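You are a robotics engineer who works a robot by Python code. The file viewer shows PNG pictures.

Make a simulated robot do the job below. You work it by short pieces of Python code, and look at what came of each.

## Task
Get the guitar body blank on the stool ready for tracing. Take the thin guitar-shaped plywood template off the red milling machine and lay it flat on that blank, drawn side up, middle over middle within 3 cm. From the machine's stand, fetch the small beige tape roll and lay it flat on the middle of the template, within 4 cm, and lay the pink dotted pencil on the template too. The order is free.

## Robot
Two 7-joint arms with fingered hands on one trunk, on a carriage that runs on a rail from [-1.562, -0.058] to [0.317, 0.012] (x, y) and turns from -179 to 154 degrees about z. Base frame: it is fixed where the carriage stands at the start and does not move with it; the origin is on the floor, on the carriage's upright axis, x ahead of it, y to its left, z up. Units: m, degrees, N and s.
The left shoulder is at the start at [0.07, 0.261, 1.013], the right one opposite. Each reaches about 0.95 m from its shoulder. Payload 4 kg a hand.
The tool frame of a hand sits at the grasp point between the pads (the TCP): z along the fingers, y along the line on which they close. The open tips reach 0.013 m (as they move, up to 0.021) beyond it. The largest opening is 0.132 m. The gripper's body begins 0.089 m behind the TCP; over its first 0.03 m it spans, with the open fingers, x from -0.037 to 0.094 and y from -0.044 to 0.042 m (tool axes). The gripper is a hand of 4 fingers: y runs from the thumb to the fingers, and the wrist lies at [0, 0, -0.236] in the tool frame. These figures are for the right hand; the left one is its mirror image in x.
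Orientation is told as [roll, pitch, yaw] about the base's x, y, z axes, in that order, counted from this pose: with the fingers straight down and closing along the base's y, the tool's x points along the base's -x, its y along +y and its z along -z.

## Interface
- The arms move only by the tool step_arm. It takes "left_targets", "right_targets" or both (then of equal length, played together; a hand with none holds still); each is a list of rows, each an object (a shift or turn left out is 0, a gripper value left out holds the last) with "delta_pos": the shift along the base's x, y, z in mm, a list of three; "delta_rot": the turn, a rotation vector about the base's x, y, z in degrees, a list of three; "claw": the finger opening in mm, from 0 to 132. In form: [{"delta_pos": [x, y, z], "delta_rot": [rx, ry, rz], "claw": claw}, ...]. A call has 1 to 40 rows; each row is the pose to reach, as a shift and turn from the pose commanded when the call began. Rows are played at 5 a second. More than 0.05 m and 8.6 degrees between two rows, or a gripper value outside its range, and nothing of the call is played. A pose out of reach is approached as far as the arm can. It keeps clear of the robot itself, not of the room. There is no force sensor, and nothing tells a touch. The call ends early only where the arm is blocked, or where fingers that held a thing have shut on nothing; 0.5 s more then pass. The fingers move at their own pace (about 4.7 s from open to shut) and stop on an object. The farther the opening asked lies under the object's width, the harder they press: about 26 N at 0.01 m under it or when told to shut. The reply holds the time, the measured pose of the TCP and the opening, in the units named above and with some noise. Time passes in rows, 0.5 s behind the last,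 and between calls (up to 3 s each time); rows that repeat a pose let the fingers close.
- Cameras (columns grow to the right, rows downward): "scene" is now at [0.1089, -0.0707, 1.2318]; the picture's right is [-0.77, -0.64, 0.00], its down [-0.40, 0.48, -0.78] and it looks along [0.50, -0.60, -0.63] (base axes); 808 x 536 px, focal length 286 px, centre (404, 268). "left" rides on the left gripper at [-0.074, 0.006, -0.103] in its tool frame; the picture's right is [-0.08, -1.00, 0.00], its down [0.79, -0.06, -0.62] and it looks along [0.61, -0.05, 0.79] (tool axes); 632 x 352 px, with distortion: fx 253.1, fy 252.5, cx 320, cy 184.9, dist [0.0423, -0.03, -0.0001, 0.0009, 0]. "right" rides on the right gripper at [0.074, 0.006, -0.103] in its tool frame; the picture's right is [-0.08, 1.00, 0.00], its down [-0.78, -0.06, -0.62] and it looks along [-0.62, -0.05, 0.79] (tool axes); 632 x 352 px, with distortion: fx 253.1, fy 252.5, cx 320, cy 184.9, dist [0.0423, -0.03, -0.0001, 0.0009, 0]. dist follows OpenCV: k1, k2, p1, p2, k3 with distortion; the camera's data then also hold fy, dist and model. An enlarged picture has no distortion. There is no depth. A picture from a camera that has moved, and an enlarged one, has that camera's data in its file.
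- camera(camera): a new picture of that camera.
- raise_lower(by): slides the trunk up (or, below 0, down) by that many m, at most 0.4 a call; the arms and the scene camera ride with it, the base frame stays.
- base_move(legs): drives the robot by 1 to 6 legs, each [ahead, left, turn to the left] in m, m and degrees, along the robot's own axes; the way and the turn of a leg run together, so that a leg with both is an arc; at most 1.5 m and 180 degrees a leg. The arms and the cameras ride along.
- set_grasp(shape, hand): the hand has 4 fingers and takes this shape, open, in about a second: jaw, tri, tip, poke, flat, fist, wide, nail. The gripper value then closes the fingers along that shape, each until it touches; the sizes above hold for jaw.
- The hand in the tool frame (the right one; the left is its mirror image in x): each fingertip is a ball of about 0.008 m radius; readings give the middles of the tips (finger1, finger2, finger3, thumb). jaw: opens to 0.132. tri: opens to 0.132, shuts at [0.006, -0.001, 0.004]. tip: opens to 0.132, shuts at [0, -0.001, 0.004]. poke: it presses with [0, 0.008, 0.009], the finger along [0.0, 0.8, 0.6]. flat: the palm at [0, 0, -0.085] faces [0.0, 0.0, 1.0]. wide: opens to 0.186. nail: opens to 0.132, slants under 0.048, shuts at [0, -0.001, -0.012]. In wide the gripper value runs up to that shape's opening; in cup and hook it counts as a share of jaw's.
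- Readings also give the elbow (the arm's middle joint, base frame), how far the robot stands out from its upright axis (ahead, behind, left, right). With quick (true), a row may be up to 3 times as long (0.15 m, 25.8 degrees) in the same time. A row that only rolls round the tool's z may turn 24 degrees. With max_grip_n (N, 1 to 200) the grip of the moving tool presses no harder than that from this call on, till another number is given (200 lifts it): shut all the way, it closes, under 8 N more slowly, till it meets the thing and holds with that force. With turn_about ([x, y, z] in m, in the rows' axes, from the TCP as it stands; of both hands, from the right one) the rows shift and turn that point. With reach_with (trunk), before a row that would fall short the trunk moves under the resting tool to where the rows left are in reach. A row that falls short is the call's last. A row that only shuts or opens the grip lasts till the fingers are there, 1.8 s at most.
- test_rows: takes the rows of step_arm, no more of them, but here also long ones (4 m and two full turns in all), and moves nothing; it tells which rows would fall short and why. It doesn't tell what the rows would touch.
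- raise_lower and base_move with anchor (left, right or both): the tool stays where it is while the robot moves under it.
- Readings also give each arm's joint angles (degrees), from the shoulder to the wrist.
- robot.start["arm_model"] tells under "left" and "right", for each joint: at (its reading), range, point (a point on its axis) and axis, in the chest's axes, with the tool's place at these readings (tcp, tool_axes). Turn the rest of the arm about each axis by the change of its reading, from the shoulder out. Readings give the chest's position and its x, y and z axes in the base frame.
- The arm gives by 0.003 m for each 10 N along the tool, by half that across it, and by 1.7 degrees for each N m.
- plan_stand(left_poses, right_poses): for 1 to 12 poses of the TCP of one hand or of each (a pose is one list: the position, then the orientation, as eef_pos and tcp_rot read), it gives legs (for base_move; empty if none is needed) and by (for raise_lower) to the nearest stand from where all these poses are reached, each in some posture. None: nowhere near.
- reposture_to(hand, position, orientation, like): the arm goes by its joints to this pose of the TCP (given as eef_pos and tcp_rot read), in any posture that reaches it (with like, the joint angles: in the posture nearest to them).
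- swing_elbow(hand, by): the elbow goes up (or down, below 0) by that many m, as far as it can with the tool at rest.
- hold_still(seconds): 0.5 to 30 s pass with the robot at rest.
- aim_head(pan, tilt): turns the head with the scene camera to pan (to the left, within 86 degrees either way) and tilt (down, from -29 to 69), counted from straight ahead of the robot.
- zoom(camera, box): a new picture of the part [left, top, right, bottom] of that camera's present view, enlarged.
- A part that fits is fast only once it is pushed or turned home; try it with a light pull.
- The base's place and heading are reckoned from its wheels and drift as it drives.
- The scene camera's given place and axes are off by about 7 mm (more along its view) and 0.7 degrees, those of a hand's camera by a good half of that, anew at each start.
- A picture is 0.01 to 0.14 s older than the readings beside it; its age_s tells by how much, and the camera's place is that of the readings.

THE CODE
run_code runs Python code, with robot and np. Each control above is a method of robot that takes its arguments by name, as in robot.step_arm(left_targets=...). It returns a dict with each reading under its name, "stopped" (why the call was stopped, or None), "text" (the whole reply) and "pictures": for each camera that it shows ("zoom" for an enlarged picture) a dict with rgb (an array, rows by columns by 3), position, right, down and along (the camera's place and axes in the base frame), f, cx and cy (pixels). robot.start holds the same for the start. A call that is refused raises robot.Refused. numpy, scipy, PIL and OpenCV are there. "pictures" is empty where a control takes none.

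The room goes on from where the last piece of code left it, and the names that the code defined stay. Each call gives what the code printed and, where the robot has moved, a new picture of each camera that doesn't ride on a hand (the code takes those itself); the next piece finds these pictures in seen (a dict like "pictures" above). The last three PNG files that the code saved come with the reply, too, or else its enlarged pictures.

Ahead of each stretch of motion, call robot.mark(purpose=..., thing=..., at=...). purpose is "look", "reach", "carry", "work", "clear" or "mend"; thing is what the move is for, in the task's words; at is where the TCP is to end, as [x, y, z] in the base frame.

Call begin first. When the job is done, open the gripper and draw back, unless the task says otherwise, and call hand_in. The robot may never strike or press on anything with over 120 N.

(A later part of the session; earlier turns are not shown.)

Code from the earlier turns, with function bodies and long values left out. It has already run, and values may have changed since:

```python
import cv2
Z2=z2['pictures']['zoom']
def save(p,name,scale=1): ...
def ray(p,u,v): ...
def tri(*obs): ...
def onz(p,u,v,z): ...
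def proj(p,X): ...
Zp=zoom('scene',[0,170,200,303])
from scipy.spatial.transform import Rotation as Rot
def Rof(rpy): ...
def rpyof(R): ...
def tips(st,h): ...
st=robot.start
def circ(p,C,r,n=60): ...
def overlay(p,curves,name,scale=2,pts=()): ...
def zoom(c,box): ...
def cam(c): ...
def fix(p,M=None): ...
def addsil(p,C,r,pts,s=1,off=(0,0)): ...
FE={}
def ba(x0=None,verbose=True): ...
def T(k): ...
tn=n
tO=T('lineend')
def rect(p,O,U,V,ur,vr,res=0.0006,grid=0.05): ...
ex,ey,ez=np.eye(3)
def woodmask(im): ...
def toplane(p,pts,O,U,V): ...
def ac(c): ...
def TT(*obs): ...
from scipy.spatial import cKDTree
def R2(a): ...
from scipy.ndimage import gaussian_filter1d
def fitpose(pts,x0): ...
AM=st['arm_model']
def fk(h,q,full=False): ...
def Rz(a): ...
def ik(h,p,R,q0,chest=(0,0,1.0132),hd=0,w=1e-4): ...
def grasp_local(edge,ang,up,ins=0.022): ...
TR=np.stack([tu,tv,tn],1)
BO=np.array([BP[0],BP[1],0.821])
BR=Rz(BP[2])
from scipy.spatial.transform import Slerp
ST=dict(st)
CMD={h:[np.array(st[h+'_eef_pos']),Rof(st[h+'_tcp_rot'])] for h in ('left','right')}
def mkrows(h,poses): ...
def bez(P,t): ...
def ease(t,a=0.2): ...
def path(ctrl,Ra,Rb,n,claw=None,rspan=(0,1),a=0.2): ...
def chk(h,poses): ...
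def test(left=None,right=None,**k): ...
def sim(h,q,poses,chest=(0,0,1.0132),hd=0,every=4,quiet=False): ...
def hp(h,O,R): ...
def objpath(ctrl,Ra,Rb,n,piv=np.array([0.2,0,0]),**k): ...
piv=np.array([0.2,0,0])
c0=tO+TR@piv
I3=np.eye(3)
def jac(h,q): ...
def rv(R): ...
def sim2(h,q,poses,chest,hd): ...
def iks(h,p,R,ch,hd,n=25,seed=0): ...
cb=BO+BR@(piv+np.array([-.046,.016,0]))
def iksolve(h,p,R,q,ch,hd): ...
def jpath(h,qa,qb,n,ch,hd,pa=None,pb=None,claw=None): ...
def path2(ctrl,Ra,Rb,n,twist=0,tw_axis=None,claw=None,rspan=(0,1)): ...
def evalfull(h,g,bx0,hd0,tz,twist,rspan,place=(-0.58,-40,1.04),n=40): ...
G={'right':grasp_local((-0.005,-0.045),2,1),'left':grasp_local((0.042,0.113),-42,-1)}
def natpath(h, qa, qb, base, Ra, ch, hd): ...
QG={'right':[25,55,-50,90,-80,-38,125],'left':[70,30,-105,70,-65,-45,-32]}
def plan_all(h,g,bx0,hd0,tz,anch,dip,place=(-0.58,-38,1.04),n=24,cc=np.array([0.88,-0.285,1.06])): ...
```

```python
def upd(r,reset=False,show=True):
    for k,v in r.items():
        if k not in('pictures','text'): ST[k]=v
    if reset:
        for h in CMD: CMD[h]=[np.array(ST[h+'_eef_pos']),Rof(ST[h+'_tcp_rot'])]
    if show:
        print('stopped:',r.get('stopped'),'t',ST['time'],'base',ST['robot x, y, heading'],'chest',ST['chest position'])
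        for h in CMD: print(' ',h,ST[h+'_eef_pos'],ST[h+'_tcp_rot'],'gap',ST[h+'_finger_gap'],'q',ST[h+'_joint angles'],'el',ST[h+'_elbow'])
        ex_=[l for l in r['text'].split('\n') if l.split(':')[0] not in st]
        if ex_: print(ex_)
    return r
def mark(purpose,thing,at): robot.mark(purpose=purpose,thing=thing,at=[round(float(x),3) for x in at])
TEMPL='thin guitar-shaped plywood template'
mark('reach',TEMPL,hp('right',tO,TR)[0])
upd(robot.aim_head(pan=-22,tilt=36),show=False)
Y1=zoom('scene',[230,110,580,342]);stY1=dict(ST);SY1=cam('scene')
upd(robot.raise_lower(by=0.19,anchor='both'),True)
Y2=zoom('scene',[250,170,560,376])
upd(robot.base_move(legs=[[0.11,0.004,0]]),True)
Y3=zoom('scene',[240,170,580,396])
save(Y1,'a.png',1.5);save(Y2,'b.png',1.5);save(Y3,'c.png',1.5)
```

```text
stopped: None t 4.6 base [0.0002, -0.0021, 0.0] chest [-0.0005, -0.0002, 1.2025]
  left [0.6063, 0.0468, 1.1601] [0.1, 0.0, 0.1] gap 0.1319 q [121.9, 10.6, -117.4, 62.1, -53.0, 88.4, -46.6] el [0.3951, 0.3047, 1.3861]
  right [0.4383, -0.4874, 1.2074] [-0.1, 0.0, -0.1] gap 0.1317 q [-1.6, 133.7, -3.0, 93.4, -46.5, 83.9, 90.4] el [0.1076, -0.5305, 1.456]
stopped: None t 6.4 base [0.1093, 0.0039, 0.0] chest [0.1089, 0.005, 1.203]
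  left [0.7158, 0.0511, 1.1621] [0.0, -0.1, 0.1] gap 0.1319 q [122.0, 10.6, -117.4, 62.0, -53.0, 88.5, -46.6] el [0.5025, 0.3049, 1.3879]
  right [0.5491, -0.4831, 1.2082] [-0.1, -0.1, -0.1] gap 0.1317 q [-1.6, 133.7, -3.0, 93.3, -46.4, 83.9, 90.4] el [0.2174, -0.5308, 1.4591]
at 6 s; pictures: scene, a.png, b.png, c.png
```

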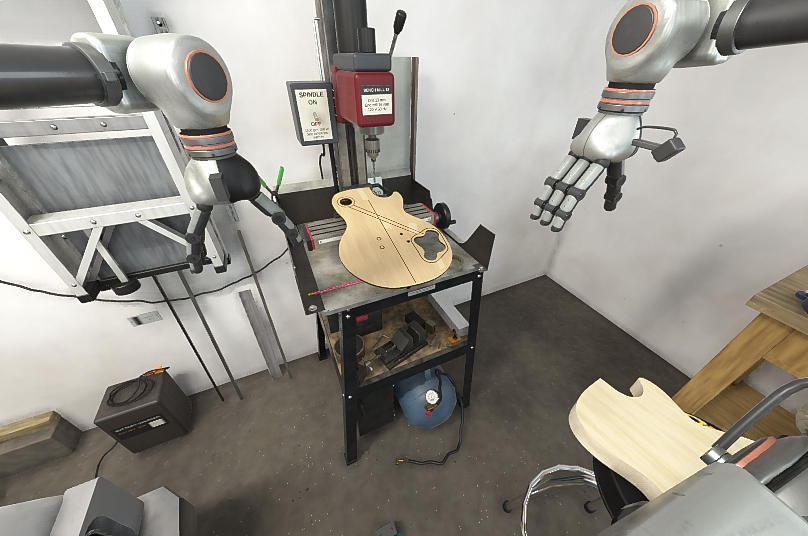

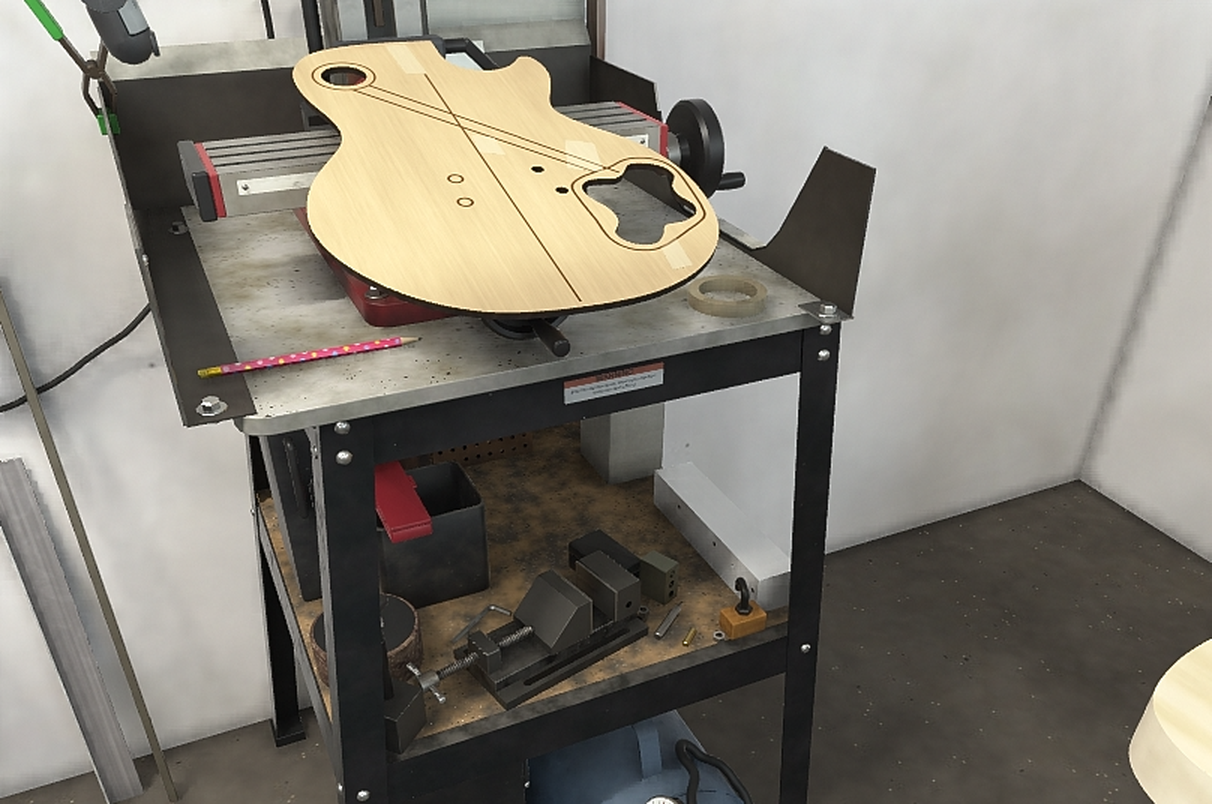

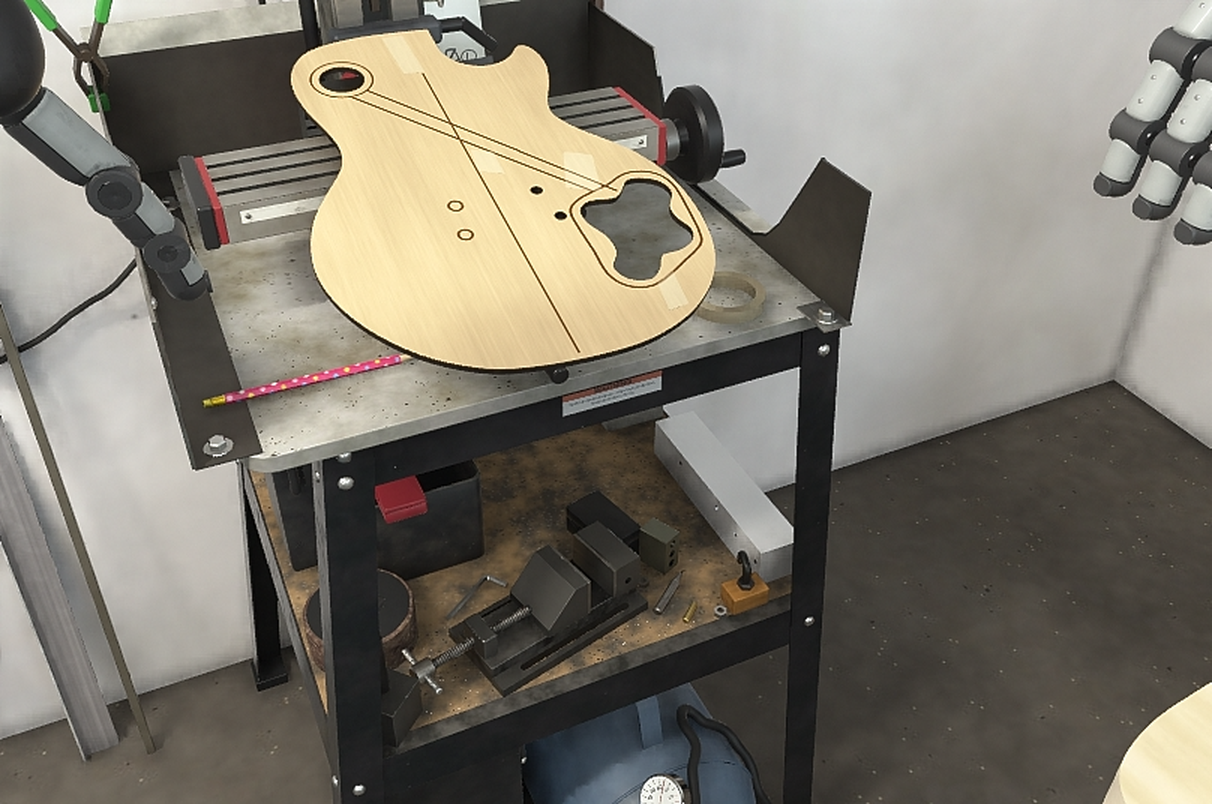

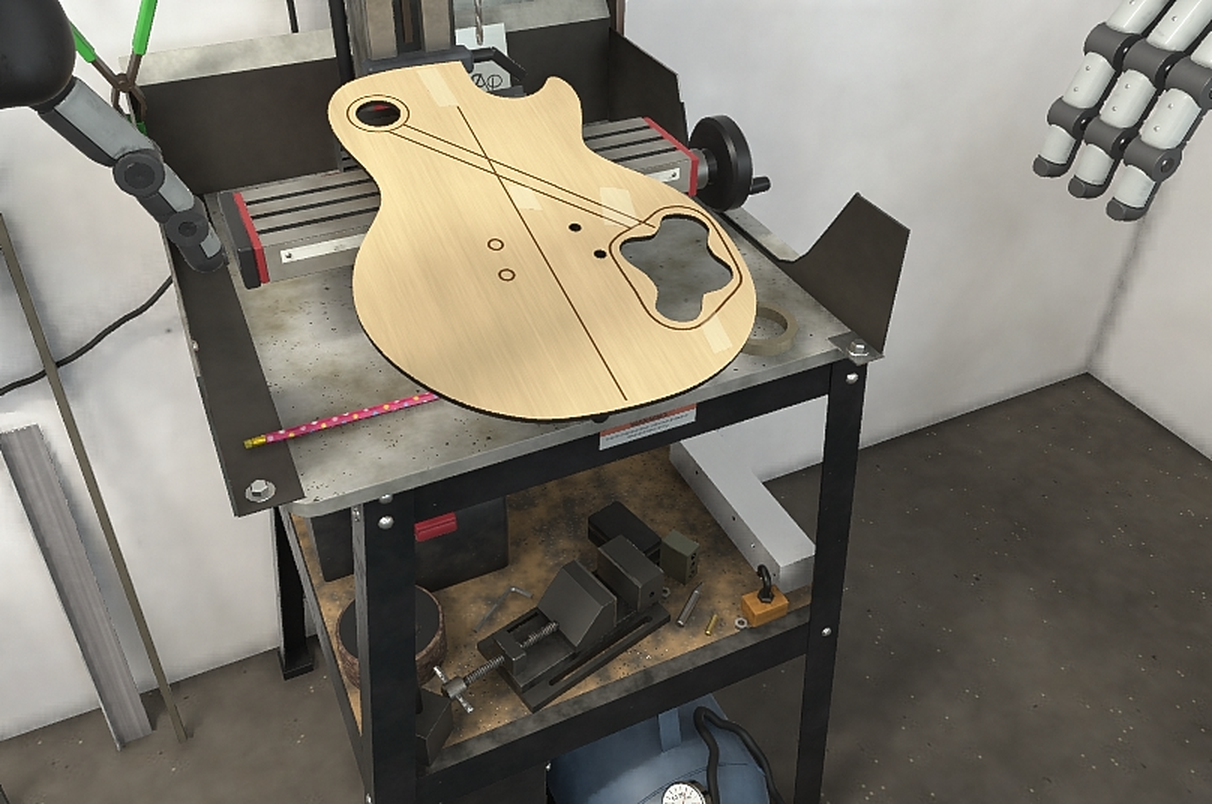

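```python
new={'hole1':[(562,190),(560.5,215.5),(600,254)],'hole2':[(538,169.5),(536,190),(575,227.5)],'circ1':[(465,202),(465,234.5),(507,274.5)],'circ2':[(456,178),(455.5,205.5),(495,244)],
'lineend':[(580,301),(578.5,351.5),(625,399.5)],'linetop':[(425,74),(423,73),(458,107)],'bolt':[(827,307),(825,313),(857,346)],'rivet':[(823,355),(824,351),(851,378)],'guardtop1':[(875,169),(871,192),(909,231)],
'lbolt':[(210,401),(216,441),(259,486)],'lrivet':[(344,457),(345,483),(386,522)],'lcorner':[(186,426),(194,470),(237,517)],'eraser':[(199,374),(203,404),(245,444)],'room':[(1080,479),(1114,380),(1089,372)],'lowrivet':[(805,648),(809,621),(826,632)]}
for k,v in new.items():
    if k in FE: print(k,[(proj(fix(p),T(k))*1.5-np.array(q)).round(1) for p,q in zip((Y1,Y2,Y3),v)])
    FE.setdefault(k,[]);FE[k]+=[(p,q[0]/1.5,q[1]/1.5) for p,q in zip((Y1,Y2,Y3),v)]
FE['lbolt'].append((Zp,520/1.5,559/1.5));FE['lrivet'].append((Zp,953/1.5,592/1.5));FE['eraser'].append((Zp,469/1.5,507/1.5));FE['lcorner'].append((Zp,464/1.5,635/1.5));FE['room'].append((Z2,54,48))
ba()
```

```text
hole1 [array([0.6, 0.6]), array([0.5, 1.5]), array([0.7, 1.9])]
hole2 [array([0.2, 0.5]), array([0.8, 1.8]), array([0.4, 2. ])]
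circ1 [array([0.7, 0.7]), array([0.8, 1.7]), array([0.1, 2.5])]
circ2 [array([-0.3,  1.4]), array([0. , 1.8]), array([0.6, 2.4])]
lineend [array([ 2. , -0.6]), array([1.8, 1.4]), array([2.6, 1.5])]
linetop [array([0.8, 1. ]), array([0.4, 2.2]), array([0.4, 1.9])]
bolt [array([2.5, 2.2]), array([2.5, 2.8]), array([3. , 2.5])]
rivet [array([1.3, 0.7]), array([-0. ,  0.3]), array([1.2, 1.9])]
guardtop1 [array([1.4, 0.2]), array([0.4, 1.9]), array([1. , 1.2])]
scene [-1.3254  7.485   6.9133] [-0.3468  0.7371  0.097 ]
left [-0.0438  2.2166  7.841 ] [ 0.0558 -0.3677 -0.1939]
right [-1.4472 -1.8014  3.3181] [ 0.1052 -0.1175 -0.0547]
cost 10.511667824055841
hole1 [ 0.9029 -0.3206  0.9855] [0.0001 0.0001 0.0002 0.0001 0.0001]
hole2 [ 0.9382 -0.3127  0.9934] [0.0002 0.0001 0.0004 0.0003 0.0002]
circ1 [ 0.9014 -0.2391  0.9855] [0.0002 0.0001 0.0001 0.0002 0.0005]
circ2 [ 0.9362 -0.242   0.994 ] [0.0005 0.0002 0.0005 0.0002 0.0004]
lineend [ 0.7604 -0.2795  0.9524] [0.0009 0.0001 0.0005 0.0001 0.0005]
linetop [ 1.1171 -0.2685  1.037 ] [0.0004 0.0002 0.0002 0.0004 0.0002]
bolt [ 0.8347 -0.5464  0.8761] [0.0004 0.0019 0.001  0.0007 0.0006]
labelR [ 0.8547 -0.3958  0.8408] [0.0003 0.0003]
labelL [ 0.8519 -0.2998  0.8401] [0.0007 0.0007]
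guardtop1 [ 0.8214 -0.5636  0.9985] [0.001  0.0013 0.0004 0.0005 0.0004]
bcorner [ 0.4263 -0.608   0.8134] [0.0008 0.0008 0.0001]
rivet [ 0.8571 -0.5664  0.8168] [0.0002 0.0007 0.0004 0.0012 0.0004]
lbolt [ 0.8527 -0.021   0.8787] [0.0002 0.0005 0.0001 0.0003]
lrivet [ 0.8406 -0.1081  0.8172] [0.0004 0.0003 0.0003 0.0004]
lcorner [ 0.8335 -0.001   0.8716] [0.0004 0.0001 0.0002 0.0005]
eraser [ 0.9085 -0.0171  0.8756] [0.0001 0.0003 0.0007 0.0005]
room [ 1.4951 -1.8083  0.0059] [0.0003 0.0013 0.0014 0.0001]
lowrivet [ 0.8335 -0.5848  0.4557] [0.0001 0.0002 0.0002]
at 6 s; pictures: none, as the robot has not moved
```

```python
TK=('hole1','hole2','circ1','circ2','lineend','linetop')
P=np.array([T(k) for k in TK]);pm=P.mean(0);tn=np.linalg.svd(P-pm)[2][2];tn*=np.sign(tn[2]);print(tn)
tu=T('linetop')-T('lineend');tu-=tn*(tu@tn);tu/=np.linalg.norm(tu);tv=np.cross(tn,tu);tO=T('lineend');tO=tO-tn*((tO-pm)@tn);TR=np.stack([tu,tv,tn],1);c0=tO+TR@piv
TLOC={k:np.r_[((T(k)-tO)@TR)[:2],0] for k in TK};print(TLOC)
Y4=zoom('scene',[305,178,480,294])
m=woodmask(Y4['rgb']);m=cv2.morphologyEx(m,cv2.MORPH_CLOSE,np.ones((5,5),np.uint8))
cs,hi=cv2.findContours(m,cv2.RETR_CCOMP,cv2.CHAIN_APPROX_NONE);io=int(np.argmax([cv2.contourArea(c) for c in cs]))
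OUT=toplane(Y4,cs[io][:,0]+0.5,tO,tu,tv);HOL=[toplane(Y4,c[:,0]+0.5,tO,tu,tv) for c,h in zip(cs,hi[0]) if h[3]==io and cv2.contourArea(c)>300]
print(ac(OUT),OUT.min(0),OUT.max(0))
O2=gaussian_filter1d(OUT,1.5,axis=0,mode='wrap');O2=np.vstack([O2,O2[:1]])
s=np.r_[0,np.cumsum(np.linalg.norm(np.diff(O2,axis=0),axis=1))];ss=np.arange(0,s[-1],0.0003)
OD=np.stack([np.interp(ss,s,O2[:,0]),np.interp(ss,s,O2[:,1])],1);KD=cKDTree(OD)
def o3(O,R,c=None): c=OD[::10] if c is None else c;return O+np.c_[c,np.zeros(len(c))]@R.T
G={'right':grasp_local((-0.005,-0.045),2,1,0.024),'left':grasp_local((0.042,0.113),-42,-1,0.024)}
def handpts(h,gap):
    s=1 if h=='right' else -1;g=gap/2000+0.018;pts=[]
    for x in (-0.033,0,0.033): pts+=[(x,g,0.013),(x,g-0.018,0.013),(x,max(g,0.04),-0.05)]
    pts+=[(0,-g,0.013),(0,-g+0.018,0.013),(0,-max(g,0.04),-0.05)]
    for x in (-0.04,0.04):
        for y in (-0.046,0.046):
            for z in (-0.085,-0.14,-0.18): pts.append((x,y,z))
    for y in (-0.02,0.03):
        for z in (-0.089,-0.13): pts.append((s*0.1,y,z))
    for x in (-0.055,0.055):
        for y in (-0.055,0.055): pts.append((x,y,-0.236))
    return np.array(pts)
def boxd(P,lo,hi): return np.linalg.norm(np.maximum(0,np.maximum(np.array(lo)-P,P-np.array(hi))),axis=-1).min()
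OBS={'lguard':((0.83,-0.005,0.87),(1.3,0.01,1.005)),'rguard':((0.815,-0.57,0.87),(0.97,-0.555,1.0)),'stand':((0.82,-0.59,0),(1.3,0,0.872)),'blank':((-0.03,-0.82,0.6),(0.43,-0.45,0.815)),'head':((0.96,-0.36,1.22),(1.3,-0.08,1.6))}
def clear(h,ps,obs=None):
    obs=obs or OBS;W=np.array([p[0]+handpts(h,p[2] if len(p)>2 and p[2] is not None else 30)@p[1].T for p in ps])
    return {k:round(float(boxd(W,*b)),3) for k,b in obs.items()},W
def now(): return np.array(ST['chest position']),ST['robot x, y, heading'][2]
ch,hd=now();AP={};WW={}
for h in G:
    p,R=hp(h,tO,TR);pre=p-0.07*R[:,2];p0,Ra=CMD[h];qa=np.array(ST[h+'_joint angles'])
    qb,_=iksolve(h,pre,R,np.array(QG[h],float),ch,hd)
    AP[h]=natpath(h,qa,qb,path([p0,p0-0.05*ez,p-0.13*R[:,2],pre],Ra,R,22,claw=(132,44)),Ra,ch,hd)
    full=AP[h]+path([pre,p],R,R,3,claw=44);r=sim2(h,qa,full,ch,hd)
    c,WW[h]=clear(h,full);print(h,chk(h,AP[h]),r['q'].round(0),r['err'],r['el'][-1],c,'templ',cKDTree(o3(tO,TR)).query(WW[h][:22].reshape(-1,3))[0].min())
print('hands',min(cKDTree(a).query(b)[0].min() for a,b in zip(WW['left'],WW['right'])))
test(AP['left'],AP['right'])
overlay(Y4,[proj(fix(Y4),o3(tO,TR))],'a.png',1.5,pts=[proj(fix(Y4),hp(h,tO,TR)[0]+hp(h,tO,TR)[1]@[x,0,0.005]) for h in G for x in (-.023,0,.023)]);
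```

```text
[-0.2305 -0.0092  0.973 ]
{'hole1': array([ 0.145 , -0.0455,  0.    ]), 'hole2': array([ 0.1814, -0.0387,  0.    ]), 'circ1': array([0.146, 0.036, 0.   ]), 'circ2': array([0.1817, 0.0321, 0.    ]), 'lineend': array([-0., -0.,  0.]), 'linetop': array([ 0.3668, -0.    ,  0.    ])}
(0.10380942289580741, array([0.1975, 0.001 ])) [-0.0073 -0.1603] [0.4401 0.1571]
right (np.float64(0.020758471947732185), np.float64(12.73932591777409)) [ 19.  49. -46.  92. -86. -39. 136.] 0.0009823102394367113 [ 0.283  -0.5246  0.9646] {'lguard': 0.263, 'rguard': 0.201, 'stand': 0.05, 'blank': 0.068, 'head': 0.284} templ 0.03849521819691377
left (np.float64(0.017023207809107422), np.float64(8.528543559055306)) [  69.    3. -111.   59.  -67.  -44.  -37.] 0.0008526591903163008 [0.5225 0.2549 1.0559] {'lguard': 0.038, 'rguard': 0.343, 'stand': 0.048, 'blank': 0.428, 'head': 0.182} templ 0.03753620993446704
hands 0.08578276397399982
every row is in reach
left fingertips at the last pose, as now bent (base frame): [[0.798, -0.119, 0.881], [0.784, -0.137, 0.878], [0.769, -0.154, 0.874], [0.748, -0.137, 1.023]]
right fingertips at the last pose, as now bent (base frame): [[0.698, -0.305, 1.011], [0.7, -0.328, 1.011], [0.701, -0.351, 1.011], [0.733, -0.327, 0.866]]
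at 6 s; pictures: scene, a.png
```

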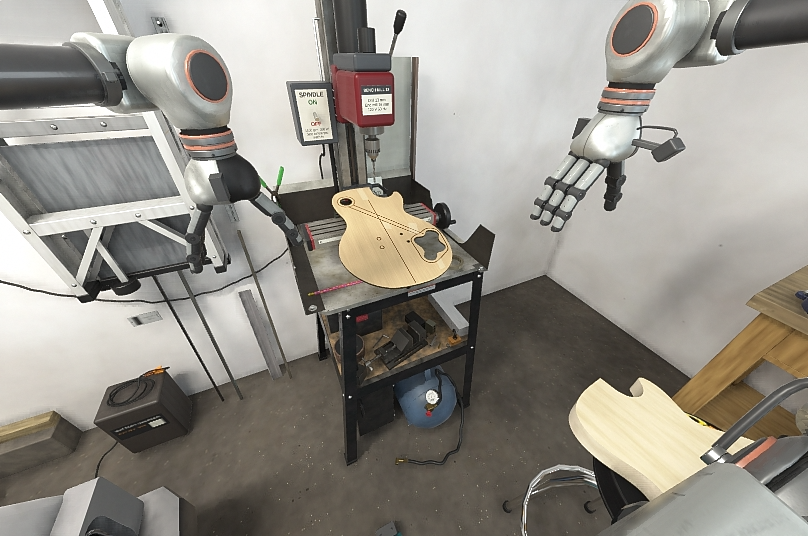

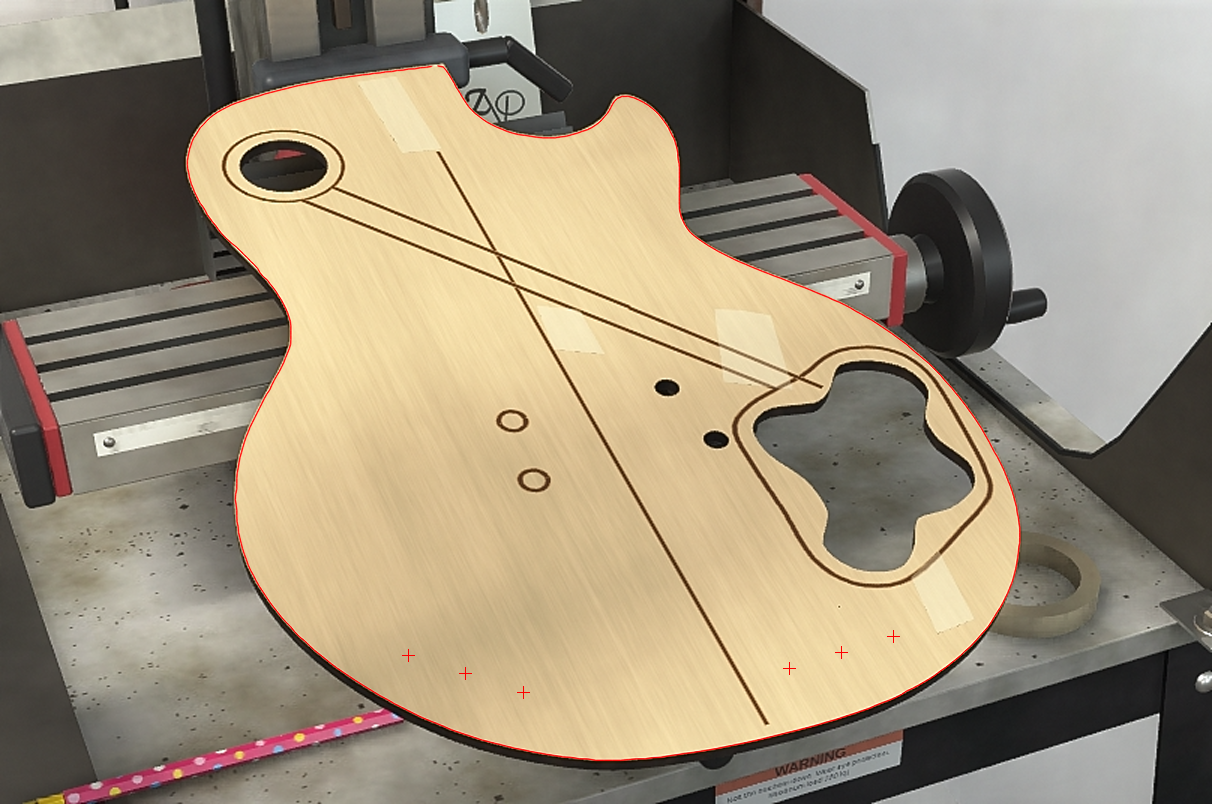

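```python
def skel(h,q,ch,hd):
    P,R,J,pts=jac(h,q);a5=J[3:,4];f=pts[4]+a5*((pts[5]-pts[4])@a5)
    N=[pts[1],pts[3],pts[4],f,pts[5],P-0.1*R[:,2]]
    S=np.vstack([np.linspace(a,b,8) for a,b in zip(N[:-1],N[1:])]);return ch+S@Rz(hd).T
def resample(start,ps,n,wrot=0.16,a=0.18,claw=None):
    P=[start]+list(ps);pos=np.array([p[0] for p in P]);Rs=Rot.from_matrix([p[1] for p in P])
    d=np.hypot(np.linalg.norm(np.diff(pos,axis=0),axis=1),wrot*(Rs[1:]*Rs[:-1].inv()).magnitude())+1e-9;s=np.r_[0,np.cumsum(d)];s/=s[-1];sl=Slerp(s,Rs);out=[]
    for i in range(1,n+1):
        e=min(1,ease(i/n,a));c=None if claw is None else claw[0]+(claw[1]-claw[0])*min(1,i/(n-3))
        out.append((np.array([np.interp(e,s,pos[:,j]) for j in range(3)]),sl(e).as_matrix(),c))
    return out
for h in G:
    p,R=hp(h,tO,TR);pre=p-0.07*R[:,2];p0,Ra=CMD[h];qa=np.array(ST[h+'_joint angles'])
    qb,_=iksolve(h,pre,R,np.array(QG[h],float),ch,hd)
    base=path([p0,p0-0.05*ez,p-0.13*R[:,2],pre],Ra,R,60);nat=natpath(h,qa,qb,base,Ra,ch,hd)
    for mix in (0,0.3,0.6,1):
        mx=[(a[0],Slerp([0,1],Rot.from_matrix([a[1],b[1]]))(mix).as_matrix()) for a,b in zip(base,nat)]
        ps=resample(tuple(CMD[h]),mx,24,wrot=0.3,claw=(132,44));Rs=Rot.from_matrix([Ra]+[x[1] for x in ps])
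        full=ps+path([pre,p],R,R,2,claw=44);r=sim2(h,qa,full,ch,hd)
        S=np.vstack([skel(h,q,ch,hd) for q in r['Q']])
        print(h,mix,'turn %.0f'%np.degrees((Rs[1:]*Rs[:-1].inv()).magnitude().sum()),np.round(chk(h,ps),3),r['q'].round(0),'err %.3f'%r['err'],'mg',r['mg'].min().round(),'st',np.abs(np.diff(r['Q'],axis=0)).max().round(),'arm-blank %.3f'%boxd(S,*OBS['blank']),clear(h,full)[0])
        cc=np.array([0.88,-0.285,1.06]);Rc=Rz(5);ch1=np.array([-0.58,-0.02,1.04]);hd1=-38
        op1=objpath([c0,c0+0.04*tn,cc],TR,Rc,5);op2=objpath([ch1+Rz(hd1)@(cc-ch),cb+0.1*ez,cb],Rz(hd1)@Rc,BR,9)
        full+=[hp(h,*o) for o in op1]+[(ch+Rz(-hd1)@(hp(h,*o)[0]-ch1),Rz(-hd1)@hp(h,*o)[1]) for o in op2]
        print('     ',robot.test_rows(**{h+'_targets':mkrows(h,full)})['text'].split('\n')[0][:220])
        AP[h,mix]=ps
```

```text
right 0 turn 126 [0.019 6.398] [  79.   52. -135.   94.  -57.  -78.  151.] err 0.001 mg 0.0 st 39.0 arm-blank 0.079 {'lguard': 0.263, 'rguard': 0.201, 'stand': 0.05, 'blank': 0.069, 'head': 0.284}
      every row is in reach
right 0.3 turn 126 [0.02 6.69] [  71.   55. -122.   94.  -62.  -72.  148.] err 0.001 mg 14.0 st 27.0 arm-blank 0.078 {'lguard': 0.263, 'rguard': 0.201, 'stand': 0.05, 'blank': 0.069, 'head': 0.284}
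      every row is in reach
right 0.6 turn 127 [0.022 6.922] [ 45.  57. -85.  93. -73. -58. 141.] err 0.001 mg 14.0 st 19.0 arm-blank 0.073 {'lguard': 0.263, 'rguard': 0.201, 'stand': 0.05, 'blank': 0.069, 'head': 0.284}
      every row is in reach
right 1 turn 129 [0.026 7.19 ] [ 19.  49. -45.  92. -87. -39. 136.] err 0.001 mg 14.0 st 10.0 arm-blank 0.057 {'lguard': 0.263, 'rguard': 0.201, 'stand': 0.05, 'blank': 0.069, 'head': 0.284}
      every row is in reach
left 0 turn 105 [0.015 5.355] [  37.   -2.  -43.   67. -164.   -3.   -2.] err 0.001 mg 0.0 st 24.0 arm-blank 0.474 {'lguard': 0.042, 'rguard': 0.343, 'stand': 0.048, 'blank': 0.428, 'head': 0.183}
      every row is in reach
left 0.3 turn 106 [0.016 5.511] [  37.   -2.  -43.   67. -164.   -3.   -2.] err 0.001 mg 0.0 st 25.0 arm-blank 0.474 {'lguard': 0.042, 'rguard': 0.343, 'stand': 0.048, 'blank': 0.428, 'head': 0.183}
      every row is in reach
left 0.6 turn 107 [0.018 5.681] [  82.   -4. -138.   62.  -47.  -58.  -26.] err 0.001 mg 1.0 st 23.0 arm-blank 0.474 {'lguard': 0.042, 'rguard': 0.343, 'stand': 0.048, 'blank': 0.428, 'head': 0.183}
      every row is in reach
left 1 turn 111 [0.019 5.956] [  68.    3. -111.   60.  -67.  -44.  -37.] err 0.001 mg 26.0 st 11.0 arm-blank 0.474 {'lguard': 0.042, 'rguard': 0.343, 'stand': 0.048, 'blank': 0.428, 'head': 0.182}
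      every row is in reach
at 6 s; pictures: scene
```

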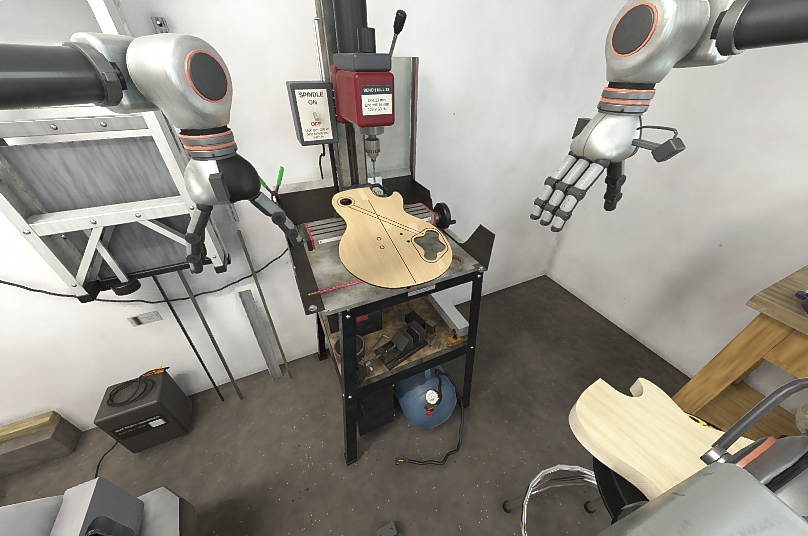

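```python
def blankd(S,O=None,R=None,ztop=0.815):
    O=BO if O is None else O;R=BR if R is None else R
    L=((S-O)@R)[:,:2];d=KD.query(L)[0];ins=np.array([cv2.pointPolygonTest(OD[::20].astype(np.float32),(float(a),float(b)),False)>0 for a,b in L])
    return np.hypot(np.where(ins,0,d),np.maximum(0,S[:,2]-ztop))
h='right'
for ang in (2,-4,-10):
    G[h]=grasp_local((-0.005,-0.045),ang,1,0.024)
    p,R=hp(h,tO,TR);pre=p-0.058*R[:,2];p0,Ra=CMD[h];qa=np.array(ST[h+'_joint angles'])
    qb,_=iksolve(h,pre,R,np.array([35,58,-70,90,-72,-55,135.]),ch,hd)
    base=path([p0,p0-0.05*ez,p-0.1*R[:,2]+0.02*ez,pre],Ra,R,60);nat=natpath(h,qa,qb,base,Ra,ch,hd)
    for mix in (0.7,1):
        mx=[(a[0],Slerp([0,1],Rot.from_matrix([a[1],b[1]]))(mix).as_matrix()) for a,b in zip(base,nat)]
        ps=resample(tuple(CMD[h]),mx,24,wrot=0.3,claw=(132,44))
        full=ps+path([pre,p],R,R,2,claw=44);r=sim2(h,qa,full,ch,hd)
        S=np.array([skel(h,q,ch,hd) for q in r['Q']]);D=blankd(S.reshape(-1,3)).reshape(S.shape[:2]);i,j=np.unravel_index(D.argmin(),D.shape)
        W=clear(h,full)[1]
        print(ang,mix,np.round(chk(h,ps),3),r['q'].round(0),'err %.3f'%r['err'],'mg',r['mg'].min().round(),'st',np.abs(np.diff(r['Q'],axis=0)).max().round(),'arm-blank %.3f'%D.min(),i,j,S[i,j],'hands %.3f'%cKDTree(WW['left'][-1]).query(W[-1])[0].min(),'templ %.3f'%cKDTree(o3(tO,TR)).query(W[:24].reshape(-1,3))[0].min())
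        full+=[hp(h,*o) for o in op1]+[(ch+Rz(-hd1)@(hp(h,*o)[0]-ch1),Rz(-hd1)@hp(h,*o)[1]) for o in op2]
        print('     ',robot.test_rows(**{h+'_targets':mkrows(h,full)})['text'].split('\n')[0][:220])
        AP[h,ang,mix]=ps
```

```text
2 0.7 [0.021 6.726] [ 37.  56. -74.  92. -76. -53. 139.] err 0.001 mg 14.0 st 11.0 arm-blank 0.106 23 19 [ 0.4295 -0.4684  0.9109] hands 0.086 templ 0.029
      every row is in reach
2 1 [0.022 6.856] [ 24.  52. -55.  92. -82. -44. 137.] err 0.001 mg 14.0 st 10.0 arm-blank 0.089 23 19 [ 0.4161 -0.4627  0.8952] hands 0.086 templ 0.029
      every row is in reach
-4 0.7 [0.021 6.965] [ 20.  48. -49.  93. -78. -47. 128.] err 0.001 mg 14.0 st 11.0 arm-blank 0.080 23 18 [ 0.3874 -0.4505  0.8872] hands 0.075 templ 0.027
      every row is in reach
-4 1 [0.023 7.113] [ 21.  48. -50.  93. -78. -47. 128.] err 0.001 mg 14.0 st 11.0 arm-blank 0.081 23 18 [ 0.3883 -0.4512  0.8883] hands 0.075 templ 0.027
      every row is in reach
-10 0.7 [0.022 7.222] [ 12.  37. -35.  93. -80. -43. 118.] err 0.001 mg 14.0 st 15.0 arm-blank 0.067 23 15 [ 0.3213 -0.4395  0.8661] hands 0.066 templ 0.024
      every row is in reach
-10 1 [0.024 7.398] [ 18.  43. -46.  94. -75. -50. 121.] err 0.001 mg 14.0 st 12.0 arm-blank 0.074 23 15 [ 0.3394 -0.4592  0.8865] hands 0.066 templ 0.024
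      every row is in reach
at 6 s; pictures: scene
```

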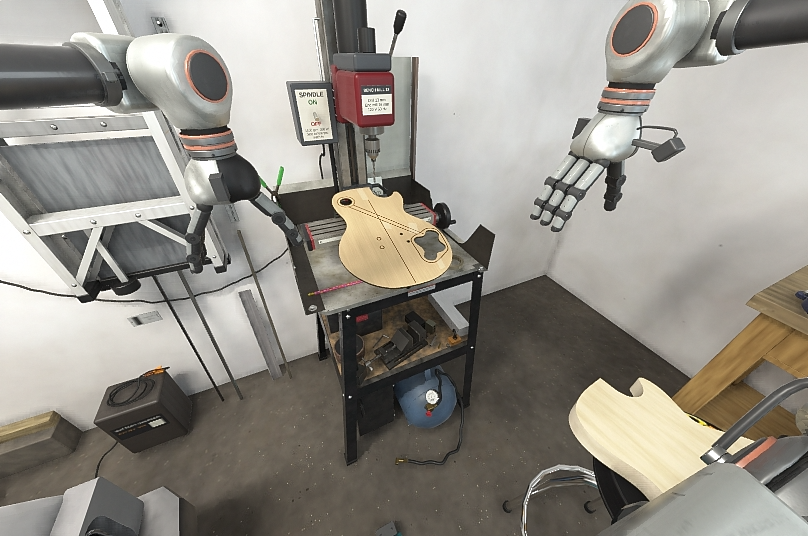

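```python
G['right']=grasp_local((-0.005,-0.045),2,1,0.024)
def go(left=None,right=None,show=True,**k):
    a={}
    for h,p in (('left',left),('right',right)):
        if p: a[h+'_targets']=mkrows(h,p)
    r=robot.step_arm(**a,**k);upd(r,False,show)
    for h,p in (('left',left),('right',right)):
        if p:
            if r.get('stopped') or np.linalg.norm(np.array(ST[h+'_eef_pos'])-p[-1][0])>0.01:
                print('!! off target',h,np.array(ST[h+'_eef_pos'])-p[-1][0]);CMD[h]=[np.array(ST[h+'_eef_pos']),Rof(ST[h+'_tcp_rot'])]
            else: CMD[h]=[np.array(p[-1][0]),np.array(p[-1][1])]
    return r
PL=AP['left',1];PR=AP['right',2,0.7]
for h,ps in (('left',PL),('right',PR)):
    r=sim2(h,ST[h+'_joint angles'],ps[:18],ch,hd);print('pred',h,r['q'].round(0),r['el'][-1],ps[17][0])
mark('reach',TEMPL,hp('right',tO,TR)[0])
r=go(PL[:18],PR[:18]);print(r['pictures'].keys())
L1=cam('left');R1=cam('right');st1=dict(ST)
save(np.vstack([L1['rgb'],R1['rgb']]),'a.png',1.5)
```

```text
pred left [  81.   24. -117.   90.  -68.  -28.  -43.] [0.5233 0.3938 1.1332] [ 0.7369 -0.0903  0.9702]
pred right [ 37.  82. -76. 114. -76. -36. 131.] [ 0.2331 -0.6211  1.1427] [ 0.6774 -0.354   0.9821]
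stopped: None t 10.5 base [0.1095, 0.0039, 0.0] chest [0.1102, 0.0044, 1.2019]
  left [0.7379, -0.0886, 0.9704] [-84.5, -16.0, 33.0] gap 0.0557 q [80.3, 24.7, -115.9, 89.6, -69.0, -27.8, -42.8] el [0.5234, 0.3954, 1.1304]
  right [0.676, -0.3542, 0.9816] [87.9, -16.6, -72.8] gap 0.0589 q [40.1, 82.6, -80.3, 114.6, -76.0, -37.1, 131.3] el [0.2334, -0.6227, 1.1443]
["left joints allow a turn about the tool's z of: [140.0, -360.0]", "right joints allow a turn about the tool's z of: [40.0, -300.0]"]
dict_keys([])
at 10 s; pictures: scene, a.png
```

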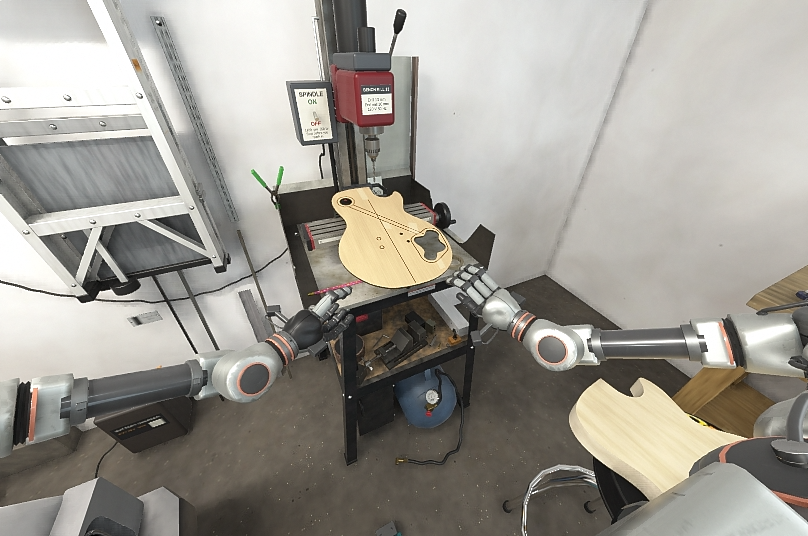

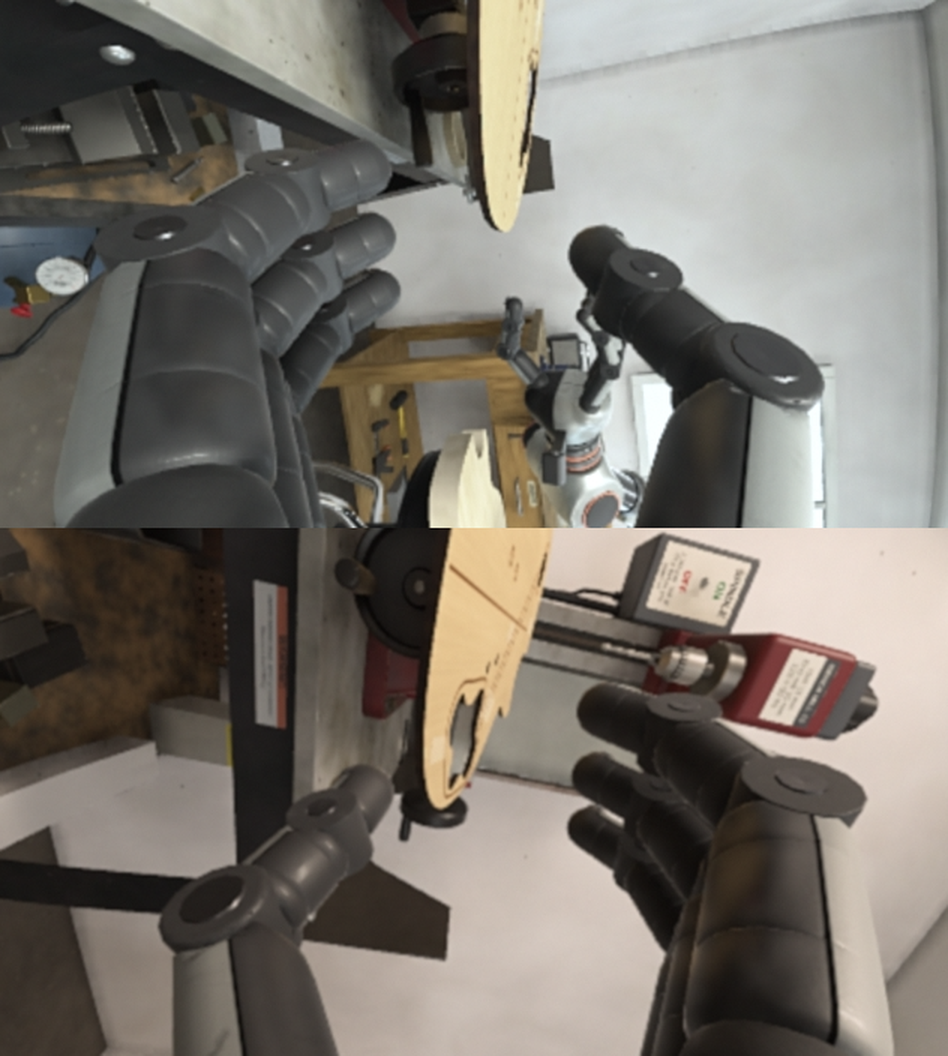

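```python
La=zoom('left',[200,0,480,165]);Ra_=zoom('right',[160,0,520,205])
a=overlay(La,[proj(fix(La),o3(tO,TR)),proj(fix(La),o3(tO-0.006*tn,TR))],None,2);b=overlay(Ra_,[proj(fix(Ra_),o3(tO,TR)),proj(fix(Ra_),o3(tO-0.006*tn,TR))],None,2,pts=[proj(fix(Ra_),T(k)) for k in TK])
save(a,'a.png');save(b,'b.png')
```

```text
at 10 s; pictures: a.png, b.png
```

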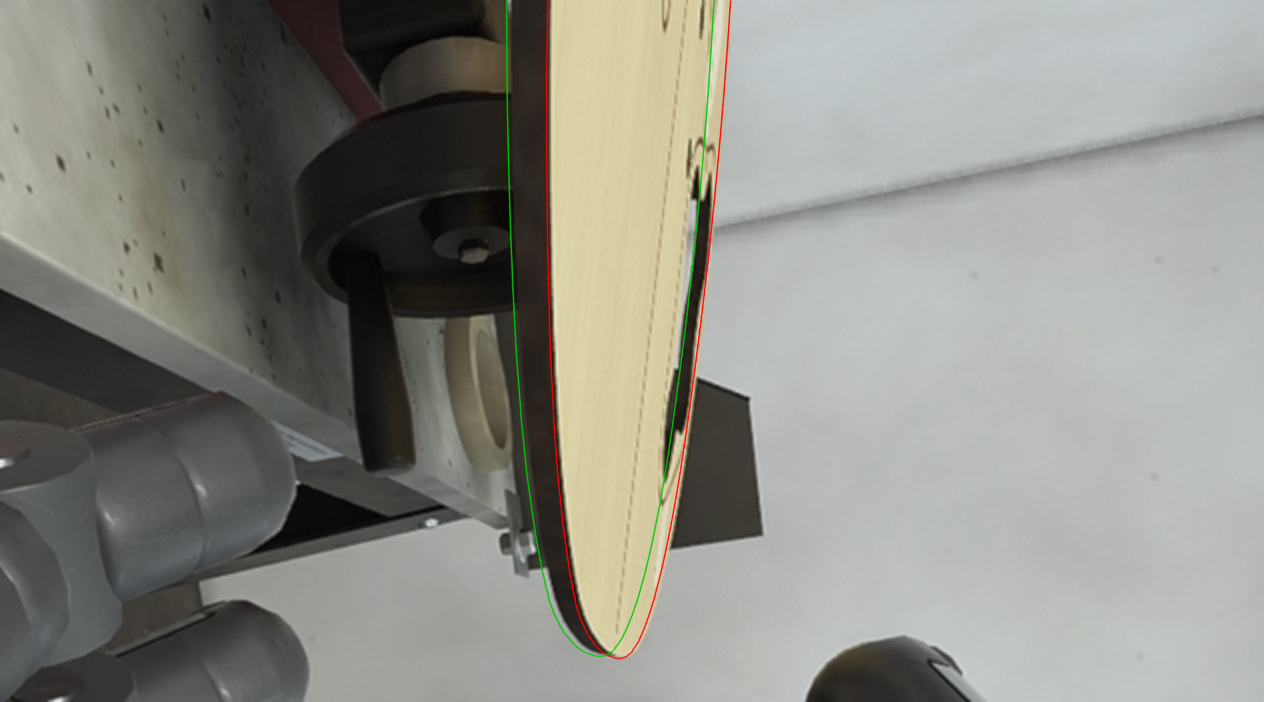

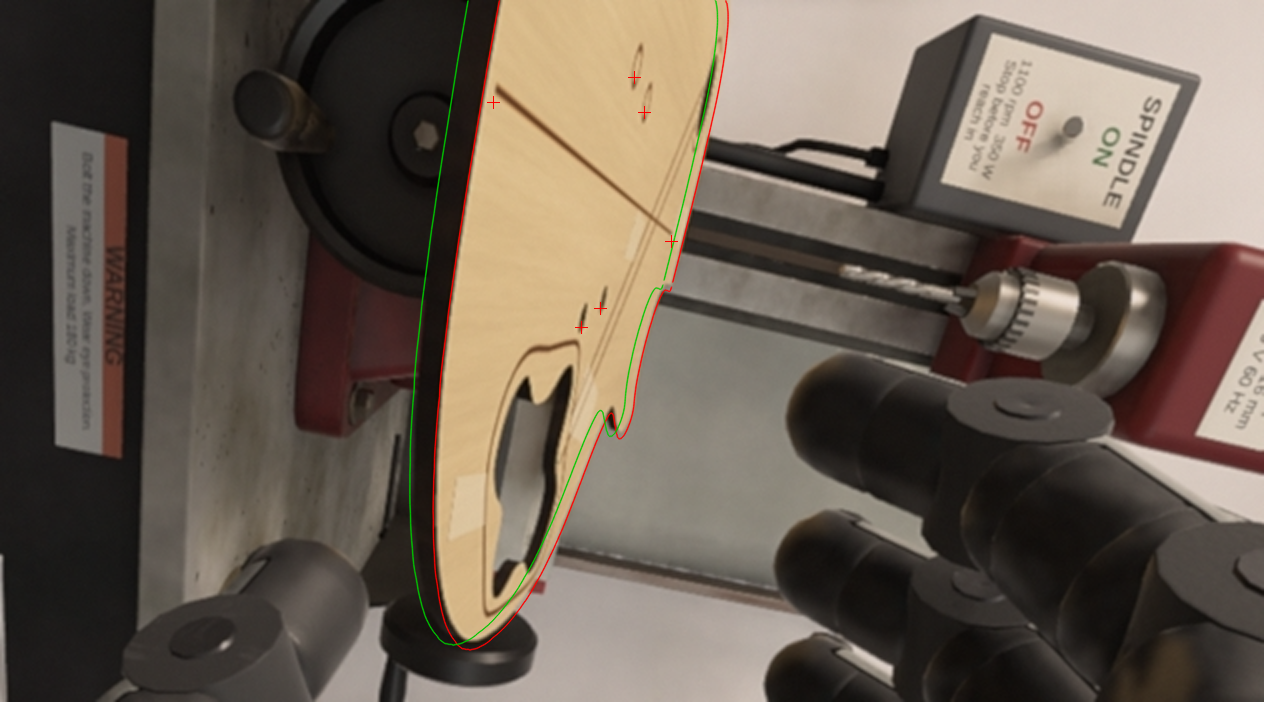

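```python
ch,hd=now();PP={}
for h,rest in (('left',PL[18:]),('right',PR[18:])):
    p,R=hp(h,tO,TR)
    ps=resample(tuple(CMD[h]),rest+[(p,R)],10,wrot=0.25,a=0.25,claw=(55,30))
    r=sim2(h,ST[h+'_joint angles'],ps,ch,hd);S=np.vstack([skel(h,q,ch,hd) for q in r['Q']])
    print(h,chk(h,ps),r['q'].round(0),blankd(S).min(),clear(h,ps)[0])
    PP[h]=ps+[(p,R,0)]
assert blankd(S).min()>0.09
r=go(PP['left'],PP['right'])
print(ST['left_fingertips'],ST['right_fingertips'])
L2=cam('left');R2_=cam('right');save(np.vstack([L2['rgb'],R2_['rgb']]),'a.png',1.5)
Y5=zoom('scene',[270,170,540,349]);overlay(Y5,[proj(fix(Y5),o3(tO,TR))],'b.png',1.5);
```

```text
left (np.float64(0.02415097407472699), np.float64(4.772335398480928)) [  68.    3. -110.   60.  -67.  -44.  -38.] 0.529288473347731 {'lguard': 0.038, 'rguard': 0.343, 'stand': 0.049, 'blank': 0.428, 'head': 0.266}
right (np.float64(0.023647344141024144), np.float64(4.862977330488157)) [ 40.  57. -78.  93. -75. -55. 139.] 0.10976074068861695 {'lguard': 0.263, 'rguard': 0.201, 'stand': 0.057, 'blank': 0.084, 'head': 0.288}
stopped: None t 14.7 base [0.1094, 0.0039, 0.0] chest [0.1111, 0.0051, 1.2011]
  left [0.816, -0.179, 0.9616] [-99.9, -9.0, 50.4] gap 0.0016 q [67.9, 3.0, -109.5, 59.2, -68.5, -43.3, -36.9] el [0.5235, 0.2557, 1.0543]
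  right [0.7783, -0.3255, 0.9552] [103.5, -0.6, -86.2] gap 0.0018 q [38.5, 56.9, -76.3, 92.7, -75.6, -54.2, 139.5] el [0.3279, -0.5503, 1.0255]
["left joints allow a turn about the tool's z of: [150.0, -210.0]", "right joints allow a turn about the tool's z of: [30.0, -320.0]"]
[[-0.0234, 0.0057, 0.0051], [0.0003, 0.007, 0.0046], [0.0228, 0.0062, 0.0056], [0.0001, -0.0097, 0.0031]] [[0.024, 0.0076, 0.0054], [-0.0001, 0.0066, 0.0056], [-0.0226, 0.0072, 0.0046], [0.0002, -0.0106, 0.0028]]
at 15 s; pictures: scene, a.png, b.png
```

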